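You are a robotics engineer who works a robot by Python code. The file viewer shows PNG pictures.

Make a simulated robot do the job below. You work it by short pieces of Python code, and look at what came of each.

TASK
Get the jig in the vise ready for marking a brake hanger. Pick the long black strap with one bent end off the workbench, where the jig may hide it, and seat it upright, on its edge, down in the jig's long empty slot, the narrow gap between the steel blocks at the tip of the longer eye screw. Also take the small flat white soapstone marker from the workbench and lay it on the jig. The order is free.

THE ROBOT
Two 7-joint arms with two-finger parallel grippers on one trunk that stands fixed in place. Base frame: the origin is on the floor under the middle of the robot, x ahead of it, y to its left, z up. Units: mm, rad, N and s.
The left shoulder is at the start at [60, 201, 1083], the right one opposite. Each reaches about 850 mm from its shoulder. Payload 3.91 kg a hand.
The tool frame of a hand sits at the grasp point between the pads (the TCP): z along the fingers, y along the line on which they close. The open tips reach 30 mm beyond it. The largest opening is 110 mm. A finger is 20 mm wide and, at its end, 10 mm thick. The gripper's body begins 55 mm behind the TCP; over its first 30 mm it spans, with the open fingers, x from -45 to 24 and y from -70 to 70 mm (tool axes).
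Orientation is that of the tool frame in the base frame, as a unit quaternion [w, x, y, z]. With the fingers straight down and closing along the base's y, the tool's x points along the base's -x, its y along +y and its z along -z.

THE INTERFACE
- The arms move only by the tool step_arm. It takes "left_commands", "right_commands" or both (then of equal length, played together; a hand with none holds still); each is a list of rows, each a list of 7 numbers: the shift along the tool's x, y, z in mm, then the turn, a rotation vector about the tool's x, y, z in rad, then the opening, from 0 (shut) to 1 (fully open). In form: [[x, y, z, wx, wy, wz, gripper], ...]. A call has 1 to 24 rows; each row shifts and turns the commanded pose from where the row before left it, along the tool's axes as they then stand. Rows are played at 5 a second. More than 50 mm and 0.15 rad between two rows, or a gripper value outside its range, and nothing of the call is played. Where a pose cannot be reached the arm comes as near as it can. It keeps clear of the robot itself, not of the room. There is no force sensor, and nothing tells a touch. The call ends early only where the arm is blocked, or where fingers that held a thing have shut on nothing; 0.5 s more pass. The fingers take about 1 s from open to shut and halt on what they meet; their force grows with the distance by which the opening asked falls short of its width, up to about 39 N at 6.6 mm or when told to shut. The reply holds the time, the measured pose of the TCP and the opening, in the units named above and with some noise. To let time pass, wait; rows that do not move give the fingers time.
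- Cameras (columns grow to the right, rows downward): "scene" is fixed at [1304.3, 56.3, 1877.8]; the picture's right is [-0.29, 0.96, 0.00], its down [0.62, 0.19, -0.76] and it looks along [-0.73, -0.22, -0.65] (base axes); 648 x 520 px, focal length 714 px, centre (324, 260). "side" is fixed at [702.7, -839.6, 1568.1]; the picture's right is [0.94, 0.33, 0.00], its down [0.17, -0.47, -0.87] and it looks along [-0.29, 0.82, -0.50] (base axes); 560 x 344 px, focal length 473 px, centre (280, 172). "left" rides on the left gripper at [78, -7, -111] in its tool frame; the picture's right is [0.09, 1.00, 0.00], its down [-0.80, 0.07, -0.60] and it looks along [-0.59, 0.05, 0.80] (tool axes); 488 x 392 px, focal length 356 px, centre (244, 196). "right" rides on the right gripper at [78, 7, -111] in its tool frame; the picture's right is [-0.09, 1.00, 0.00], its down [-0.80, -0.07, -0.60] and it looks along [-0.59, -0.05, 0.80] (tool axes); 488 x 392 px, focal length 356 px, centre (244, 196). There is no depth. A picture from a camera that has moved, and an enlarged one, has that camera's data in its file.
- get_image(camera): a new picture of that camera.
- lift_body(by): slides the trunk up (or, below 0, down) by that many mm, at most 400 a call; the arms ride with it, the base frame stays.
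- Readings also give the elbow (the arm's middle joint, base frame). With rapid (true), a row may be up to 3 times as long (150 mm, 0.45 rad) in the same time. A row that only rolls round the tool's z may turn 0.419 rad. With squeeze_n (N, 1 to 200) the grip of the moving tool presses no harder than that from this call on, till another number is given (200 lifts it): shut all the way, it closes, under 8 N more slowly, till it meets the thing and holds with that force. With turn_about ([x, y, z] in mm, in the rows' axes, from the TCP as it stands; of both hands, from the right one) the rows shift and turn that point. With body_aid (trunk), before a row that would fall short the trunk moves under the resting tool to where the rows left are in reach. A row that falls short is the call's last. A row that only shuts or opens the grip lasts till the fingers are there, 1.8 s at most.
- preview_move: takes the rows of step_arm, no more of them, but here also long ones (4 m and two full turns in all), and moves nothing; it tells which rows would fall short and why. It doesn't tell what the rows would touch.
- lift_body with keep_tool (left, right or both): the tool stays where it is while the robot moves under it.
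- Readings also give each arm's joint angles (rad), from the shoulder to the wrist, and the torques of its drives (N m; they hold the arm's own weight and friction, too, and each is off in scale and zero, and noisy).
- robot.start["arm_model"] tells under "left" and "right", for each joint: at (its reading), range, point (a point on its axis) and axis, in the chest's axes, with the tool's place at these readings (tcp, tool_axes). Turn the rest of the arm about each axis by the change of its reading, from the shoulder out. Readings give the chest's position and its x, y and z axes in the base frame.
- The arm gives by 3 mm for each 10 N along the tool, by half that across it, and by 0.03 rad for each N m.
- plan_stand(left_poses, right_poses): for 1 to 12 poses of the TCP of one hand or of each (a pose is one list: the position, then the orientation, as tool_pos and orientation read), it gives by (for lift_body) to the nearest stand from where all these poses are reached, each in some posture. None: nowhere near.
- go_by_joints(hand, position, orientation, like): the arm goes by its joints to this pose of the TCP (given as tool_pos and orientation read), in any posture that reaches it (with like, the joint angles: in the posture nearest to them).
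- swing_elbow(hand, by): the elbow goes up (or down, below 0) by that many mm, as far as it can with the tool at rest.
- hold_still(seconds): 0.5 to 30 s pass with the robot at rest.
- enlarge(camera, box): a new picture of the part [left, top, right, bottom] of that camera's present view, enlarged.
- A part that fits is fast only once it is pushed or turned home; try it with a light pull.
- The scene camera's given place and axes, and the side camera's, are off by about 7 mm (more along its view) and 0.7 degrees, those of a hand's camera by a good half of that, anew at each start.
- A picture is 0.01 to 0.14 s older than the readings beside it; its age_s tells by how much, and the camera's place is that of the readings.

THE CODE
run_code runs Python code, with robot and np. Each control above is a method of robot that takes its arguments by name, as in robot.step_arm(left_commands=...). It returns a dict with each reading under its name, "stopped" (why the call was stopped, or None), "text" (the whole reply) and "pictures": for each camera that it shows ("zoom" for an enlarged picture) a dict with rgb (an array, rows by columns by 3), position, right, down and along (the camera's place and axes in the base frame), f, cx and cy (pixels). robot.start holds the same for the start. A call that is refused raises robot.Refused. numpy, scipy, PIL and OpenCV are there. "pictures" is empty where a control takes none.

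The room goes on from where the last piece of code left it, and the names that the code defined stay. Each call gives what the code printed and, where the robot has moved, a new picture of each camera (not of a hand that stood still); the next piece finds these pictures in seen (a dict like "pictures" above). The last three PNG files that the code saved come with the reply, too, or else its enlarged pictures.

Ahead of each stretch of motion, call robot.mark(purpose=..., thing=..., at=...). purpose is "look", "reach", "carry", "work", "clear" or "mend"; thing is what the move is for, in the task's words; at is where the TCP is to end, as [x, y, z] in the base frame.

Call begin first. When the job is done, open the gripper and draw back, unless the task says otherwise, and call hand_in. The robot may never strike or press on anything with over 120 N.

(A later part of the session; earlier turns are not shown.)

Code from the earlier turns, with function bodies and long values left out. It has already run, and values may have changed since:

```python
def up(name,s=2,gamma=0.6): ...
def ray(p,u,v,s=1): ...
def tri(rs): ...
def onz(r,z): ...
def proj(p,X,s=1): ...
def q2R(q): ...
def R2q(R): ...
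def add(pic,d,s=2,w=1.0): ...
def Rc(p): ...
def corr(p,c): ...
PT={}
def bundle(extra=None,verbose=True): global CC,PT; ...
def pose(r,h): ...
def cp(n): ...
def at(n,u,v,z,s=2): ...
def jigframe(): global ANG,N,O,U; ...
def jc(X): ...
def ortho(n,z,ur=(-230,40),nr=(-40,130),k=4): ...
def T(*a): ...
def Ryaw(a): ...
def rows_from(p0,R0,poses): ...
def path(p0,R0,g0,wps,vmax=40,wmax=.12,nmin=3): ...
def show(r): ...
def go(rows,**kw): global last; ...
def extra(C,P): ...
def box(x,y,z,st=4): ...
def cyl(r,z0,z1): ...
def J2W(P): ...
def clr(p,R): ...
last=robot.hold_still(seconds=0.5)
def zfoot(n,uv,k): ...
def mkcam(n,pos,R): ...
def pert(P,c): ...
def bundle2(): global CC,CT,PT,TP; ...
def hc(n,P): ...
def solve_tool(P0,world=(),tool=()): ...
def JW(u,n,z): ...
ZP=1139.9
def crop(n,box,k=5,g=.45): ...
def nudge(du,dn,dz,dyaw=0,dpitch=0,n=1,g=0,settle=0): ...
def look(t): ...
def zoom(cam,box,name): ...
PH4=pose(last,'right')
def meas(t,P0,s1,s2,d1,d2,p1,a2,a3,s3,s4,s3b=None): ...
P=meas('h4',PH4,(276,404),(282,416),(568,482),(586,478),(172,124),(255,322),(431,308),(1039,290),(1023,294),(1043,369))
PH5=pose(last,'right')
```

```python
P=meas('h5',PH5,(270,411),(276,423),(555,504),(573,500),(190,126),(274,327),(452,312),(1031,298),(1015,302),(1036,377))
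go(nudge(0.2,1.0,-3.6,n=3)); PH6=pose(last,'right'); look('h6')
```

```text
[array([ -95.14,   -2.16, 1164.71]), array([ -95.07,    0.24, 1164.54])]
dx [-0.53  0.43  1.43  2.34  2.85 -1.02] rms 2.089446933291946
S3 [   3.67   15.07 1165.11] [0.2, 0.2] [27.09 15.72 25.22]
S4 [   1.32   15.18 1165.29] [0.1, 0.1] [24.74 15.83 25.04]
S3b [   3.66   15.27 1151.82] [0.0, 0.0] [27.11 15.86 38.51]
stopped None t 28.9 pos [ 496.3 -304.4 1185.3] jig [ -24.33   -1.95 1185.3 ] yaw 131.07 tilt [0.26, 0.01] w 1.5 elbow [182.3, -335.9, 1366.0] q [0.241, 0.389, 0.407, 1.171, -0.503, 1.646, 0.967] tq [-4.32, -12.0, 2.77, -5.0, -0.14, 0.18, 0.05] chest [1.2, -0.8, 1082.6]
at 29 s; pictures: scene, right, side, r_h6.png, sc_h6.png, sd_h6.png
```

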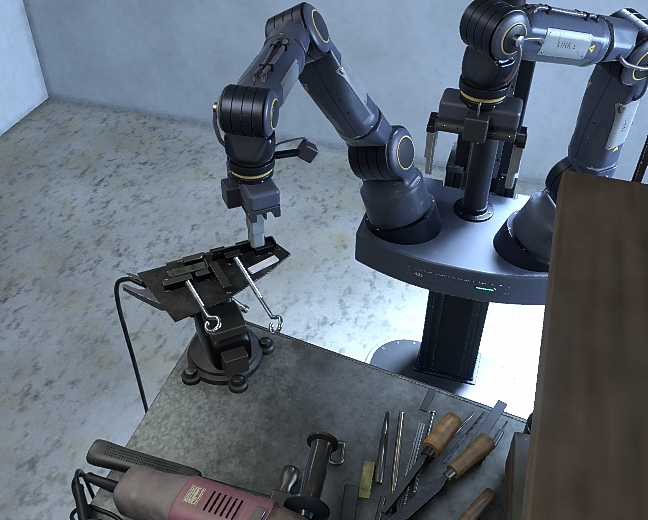

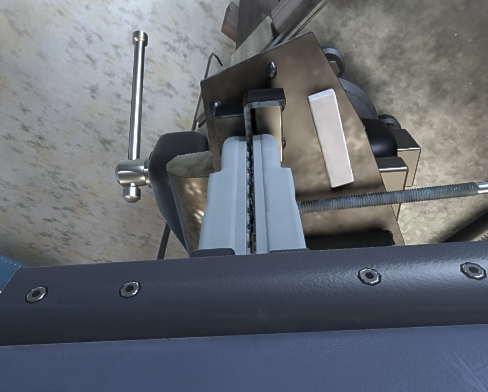

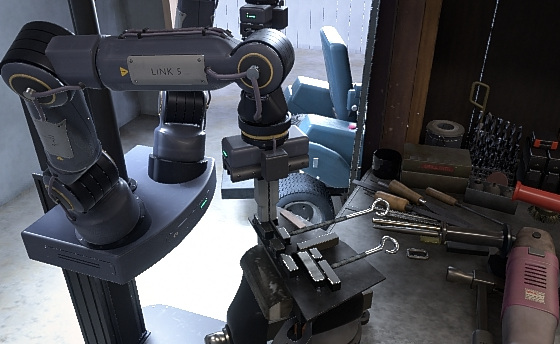

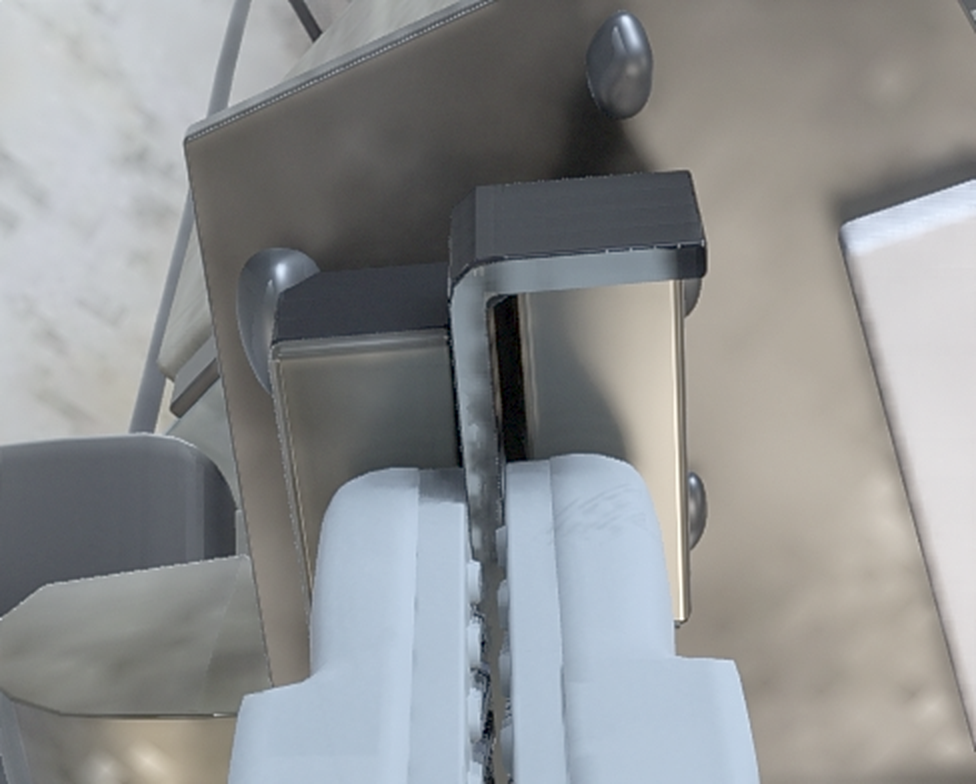

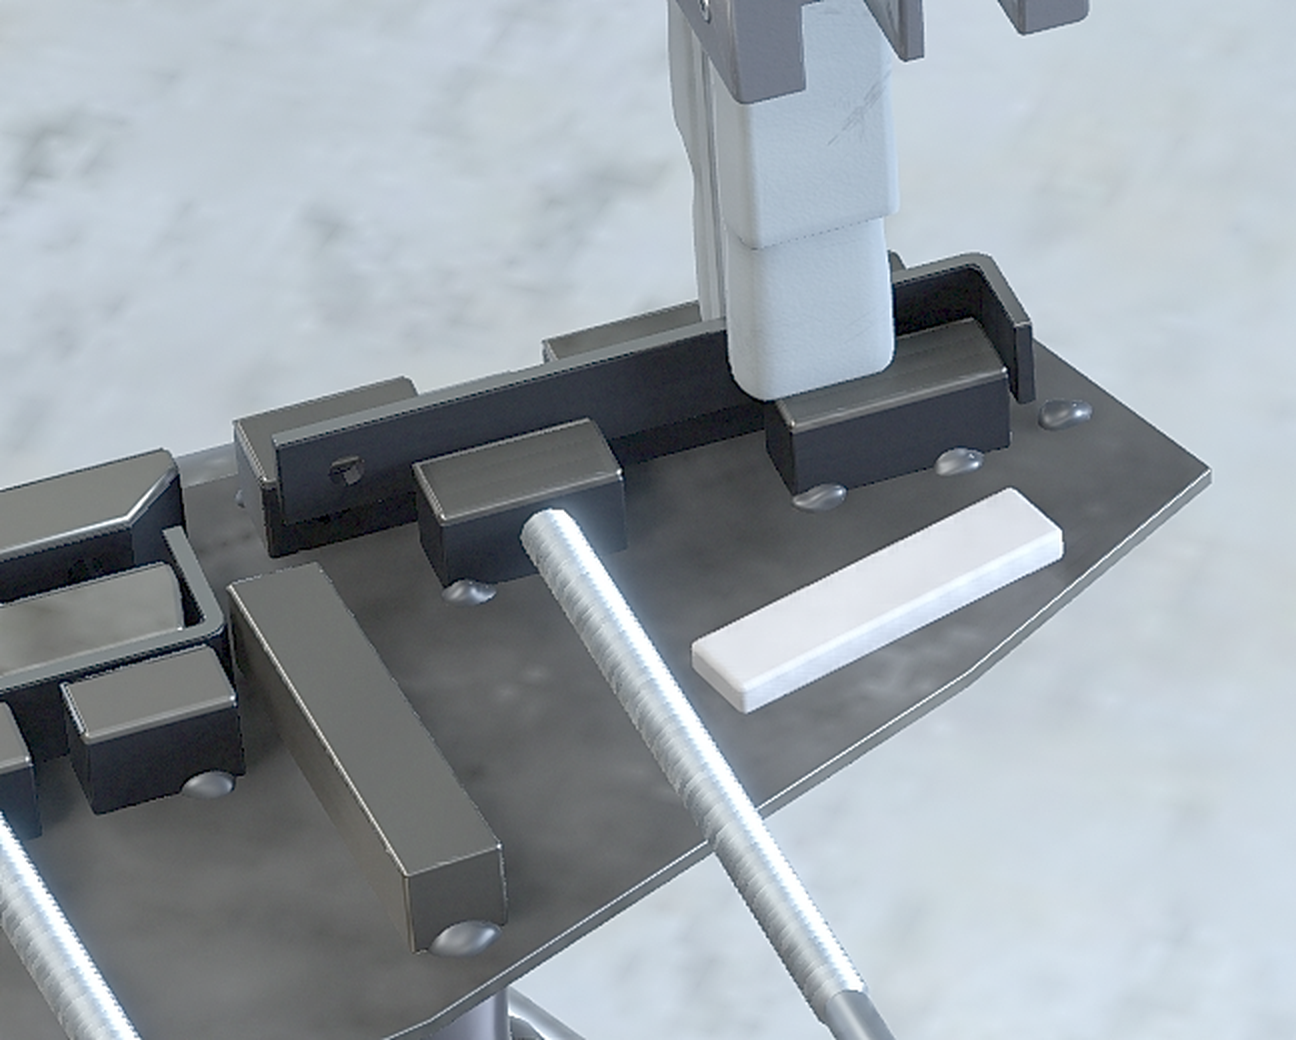

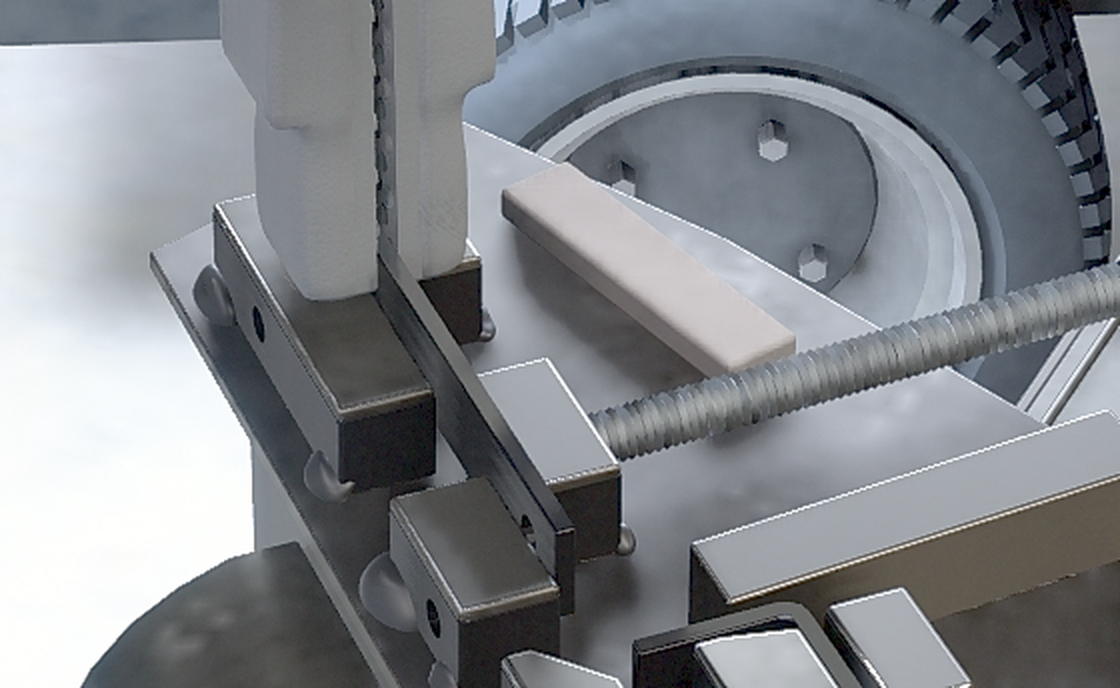

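```python
P=meas('h6',PH6,(270,434),(276,446),(557,532),(575,528),(184,141),(269,350),(450,333),(1030,321),(1014,325),(1035,400))
robot.mark(purpose='clear',thing='long black strap with one bent end',at=list(last['right_tool_pos']))
go(nudge(0.1,.4,-.3,g=.14)); PH7=pose(last,'right'); look('h7')
```

```text
[array([ -95.57,   -2.15, 1160.84]), array([ -95.5 ,    0.26, 1160.67])]
dx [ 0.53  1.44  0.93  1.86  2.02 -0.79] rms 1.5231343538283557
S3 [   3.48   15.1  1161.23] [0.3, 0.3] [27.06 15.65 25.04]
S4 [   1.13   15.21 1161.41] [0.2, 0.2] [24.71 15.76 24.87]
S3b [   3.47   15.29 1147.88] [0.1, 0.1] [27.06 15.8  38.4 ]
stopped None t 29.7 pos [ 497.3 -303.5 1183.6] jig [ -24.31   -0.6  1183.6 ] yaw 131.07 tilt [0.26, 0.01] w 15.5 elbow [182.3, -335.9, 1366.0] q [0.241, 0.391, 0.407, 1.173, -0.501, 1.646, 0.965] tq [-4.21, -10.78, 3.05, -5.36, -0.05, 0.14, -0.02] chest [1.0, -0.8, 1082.6]
at 30 s; pictures: scene, right, side, r_h7.png, sc_h7.png, sd_h7.png
```

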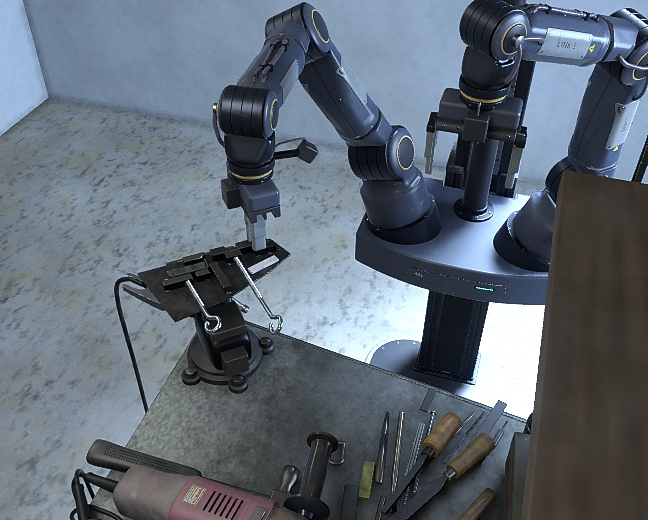

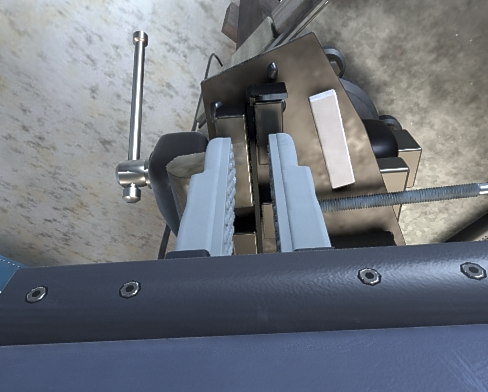

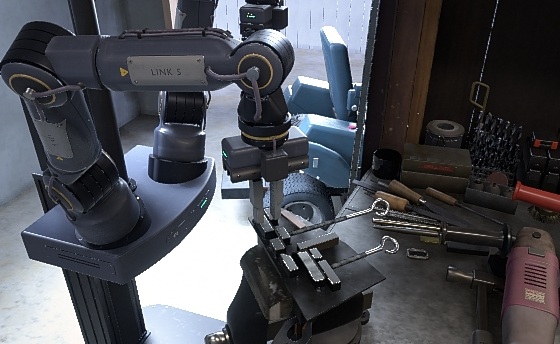

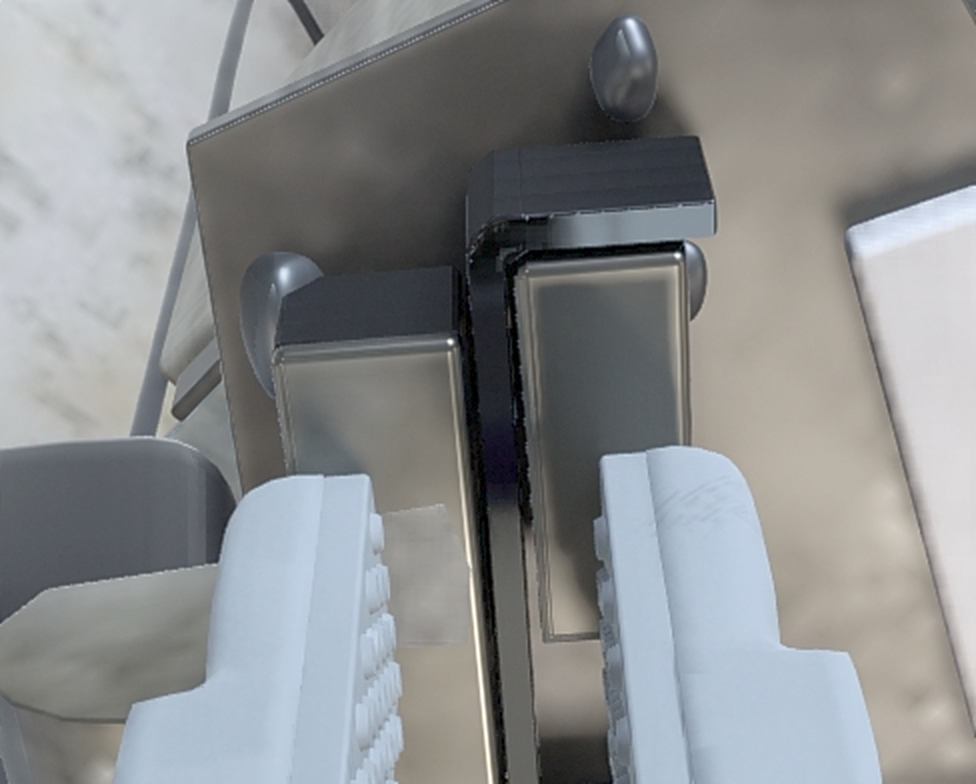

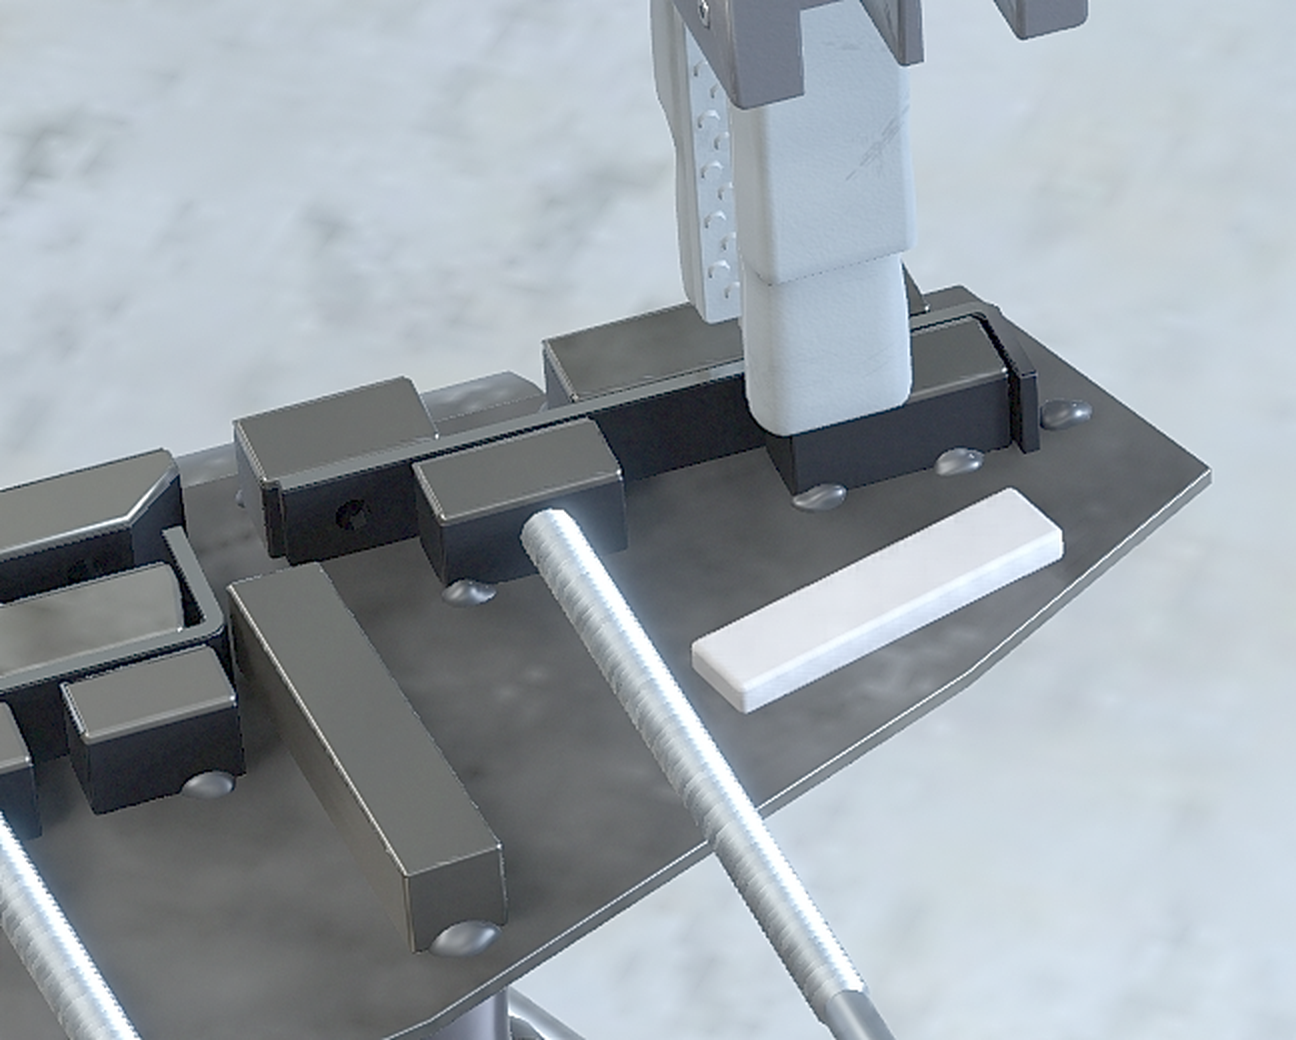

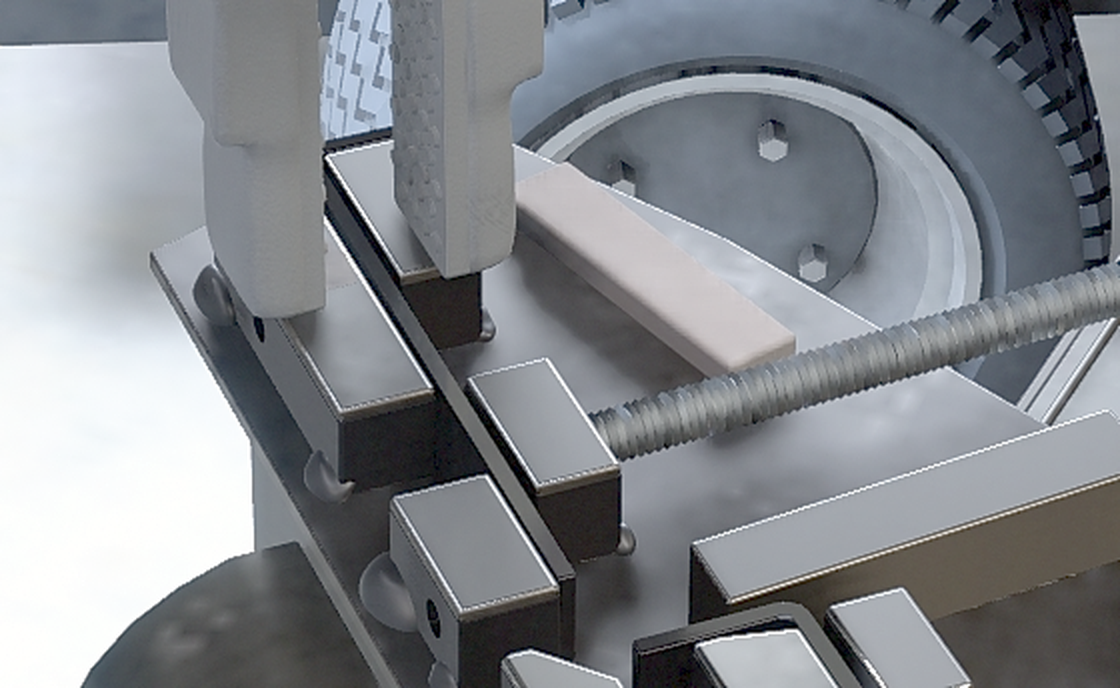

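```python
tl=[jc(T(*a)[0]) for a in [(('sc_h7',277,479,2),('sd_h7',559,579,2)),(('sc_h7',282,490,2),('sd_h7',576,575,2))]]; print(tl)
P=solve_tool(PH7,[('r_h7',PT['P1'],(187,144)),('r_h7',PT['A2'],(271,355)),('r_h7',PT['A3'],(456,338))])
X,e=tri([ray(cp('sc_h7'),1036,371,2),ray(hc('r_h7',P),716,201,2)]); print(jc(X),e)
p,R=pose(last,'right'); end=p+[-85,0,85]
rows,ps=path(p,R,.14,[(p+[-3,0,30],R,.3),(end,R,1)],vmax=30)
pv=robot.preview_move(right_commands=rows)['text']; print(pv)
if X[2]<1154.3 and tl[0][2]<1154.3 and 'would fall short' not in pv:
    robot.mark(purpose='clear',thing='jig',at=end.tolist())
    go(rows)
    zoom('scene',[190,215,298,301],'sc_e'); up('sc_e')
    zoom('side',[235,195,335,257],'sd_e'); up('sd_e')
```

```text
[array([ -95.45,   -1.83, 1153.36]), array([ -95.46,    0.43, 1153.28])]
dx [-0.53  0.11  1.03  1.19  2.88 -0.1 ] rms 1.8185392797223556
[   3.52   16.11 1153.49] [0.1, 0.1]
every row is in reach
stopped None t 31.3 pos [ 410.2 -304.9 1270.6] jig [  31.75  -67.29 1270.6 ] yaw 131.23 tilt [0.3, 0.11] w 109.8 elbow [108.8, -330.0, 1393.2] q [0.265, 0.15, 0.456, 1.208, -0.424, 1.838, 0.935] tq [-2.91, -7.79, 2.43, -5.57, 0.0, 0.13, 0.02] chest [0.6, -0.8, 1083.0]
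at 31 s; pictures: scene, right, side, sc_e.png, sd_e.png
```

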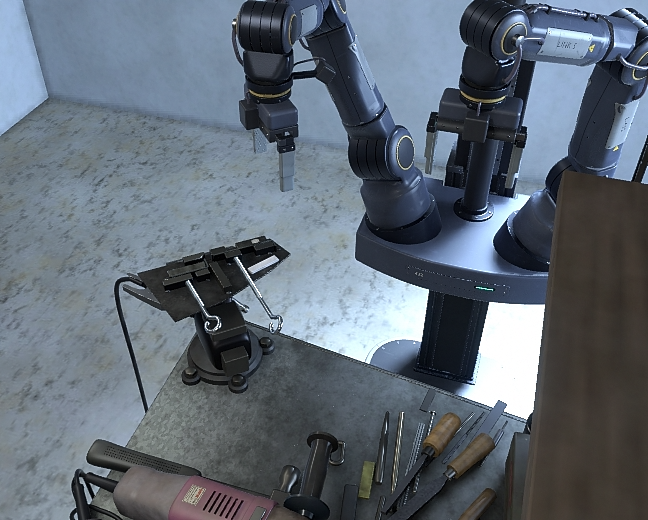

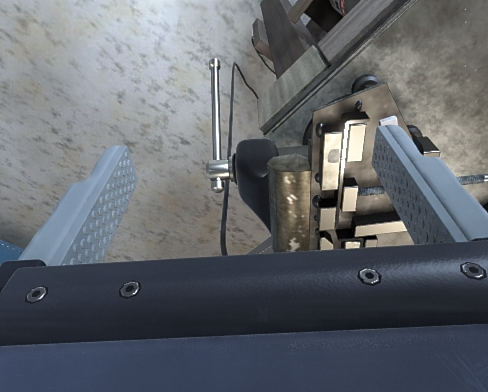

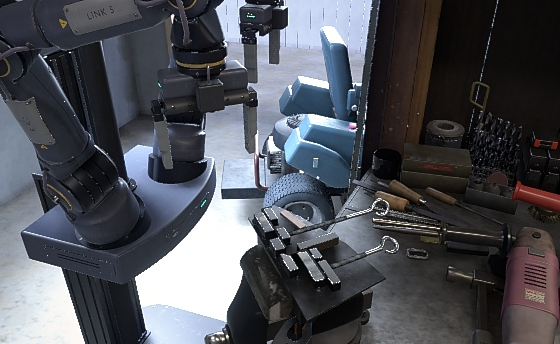

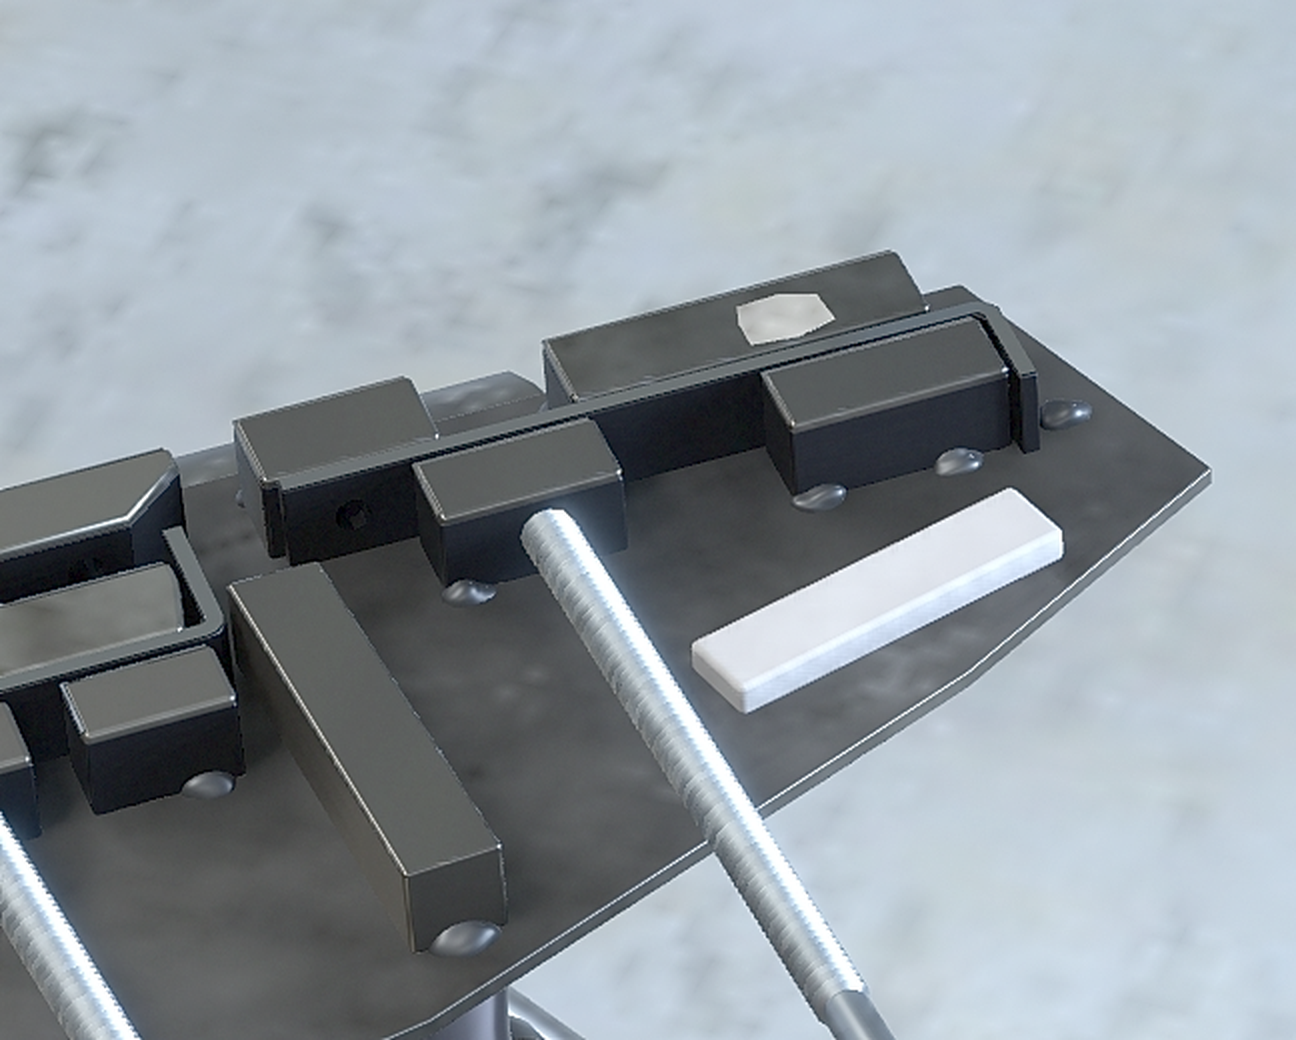

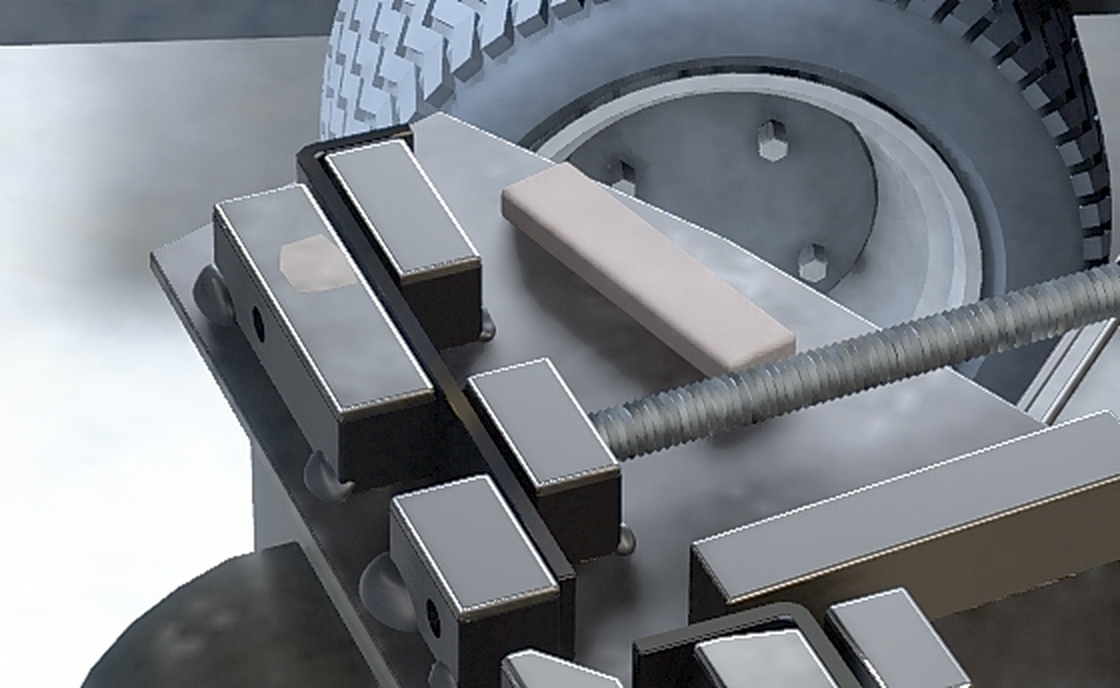

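Request:
hand_in()

```text
Handed in.
```

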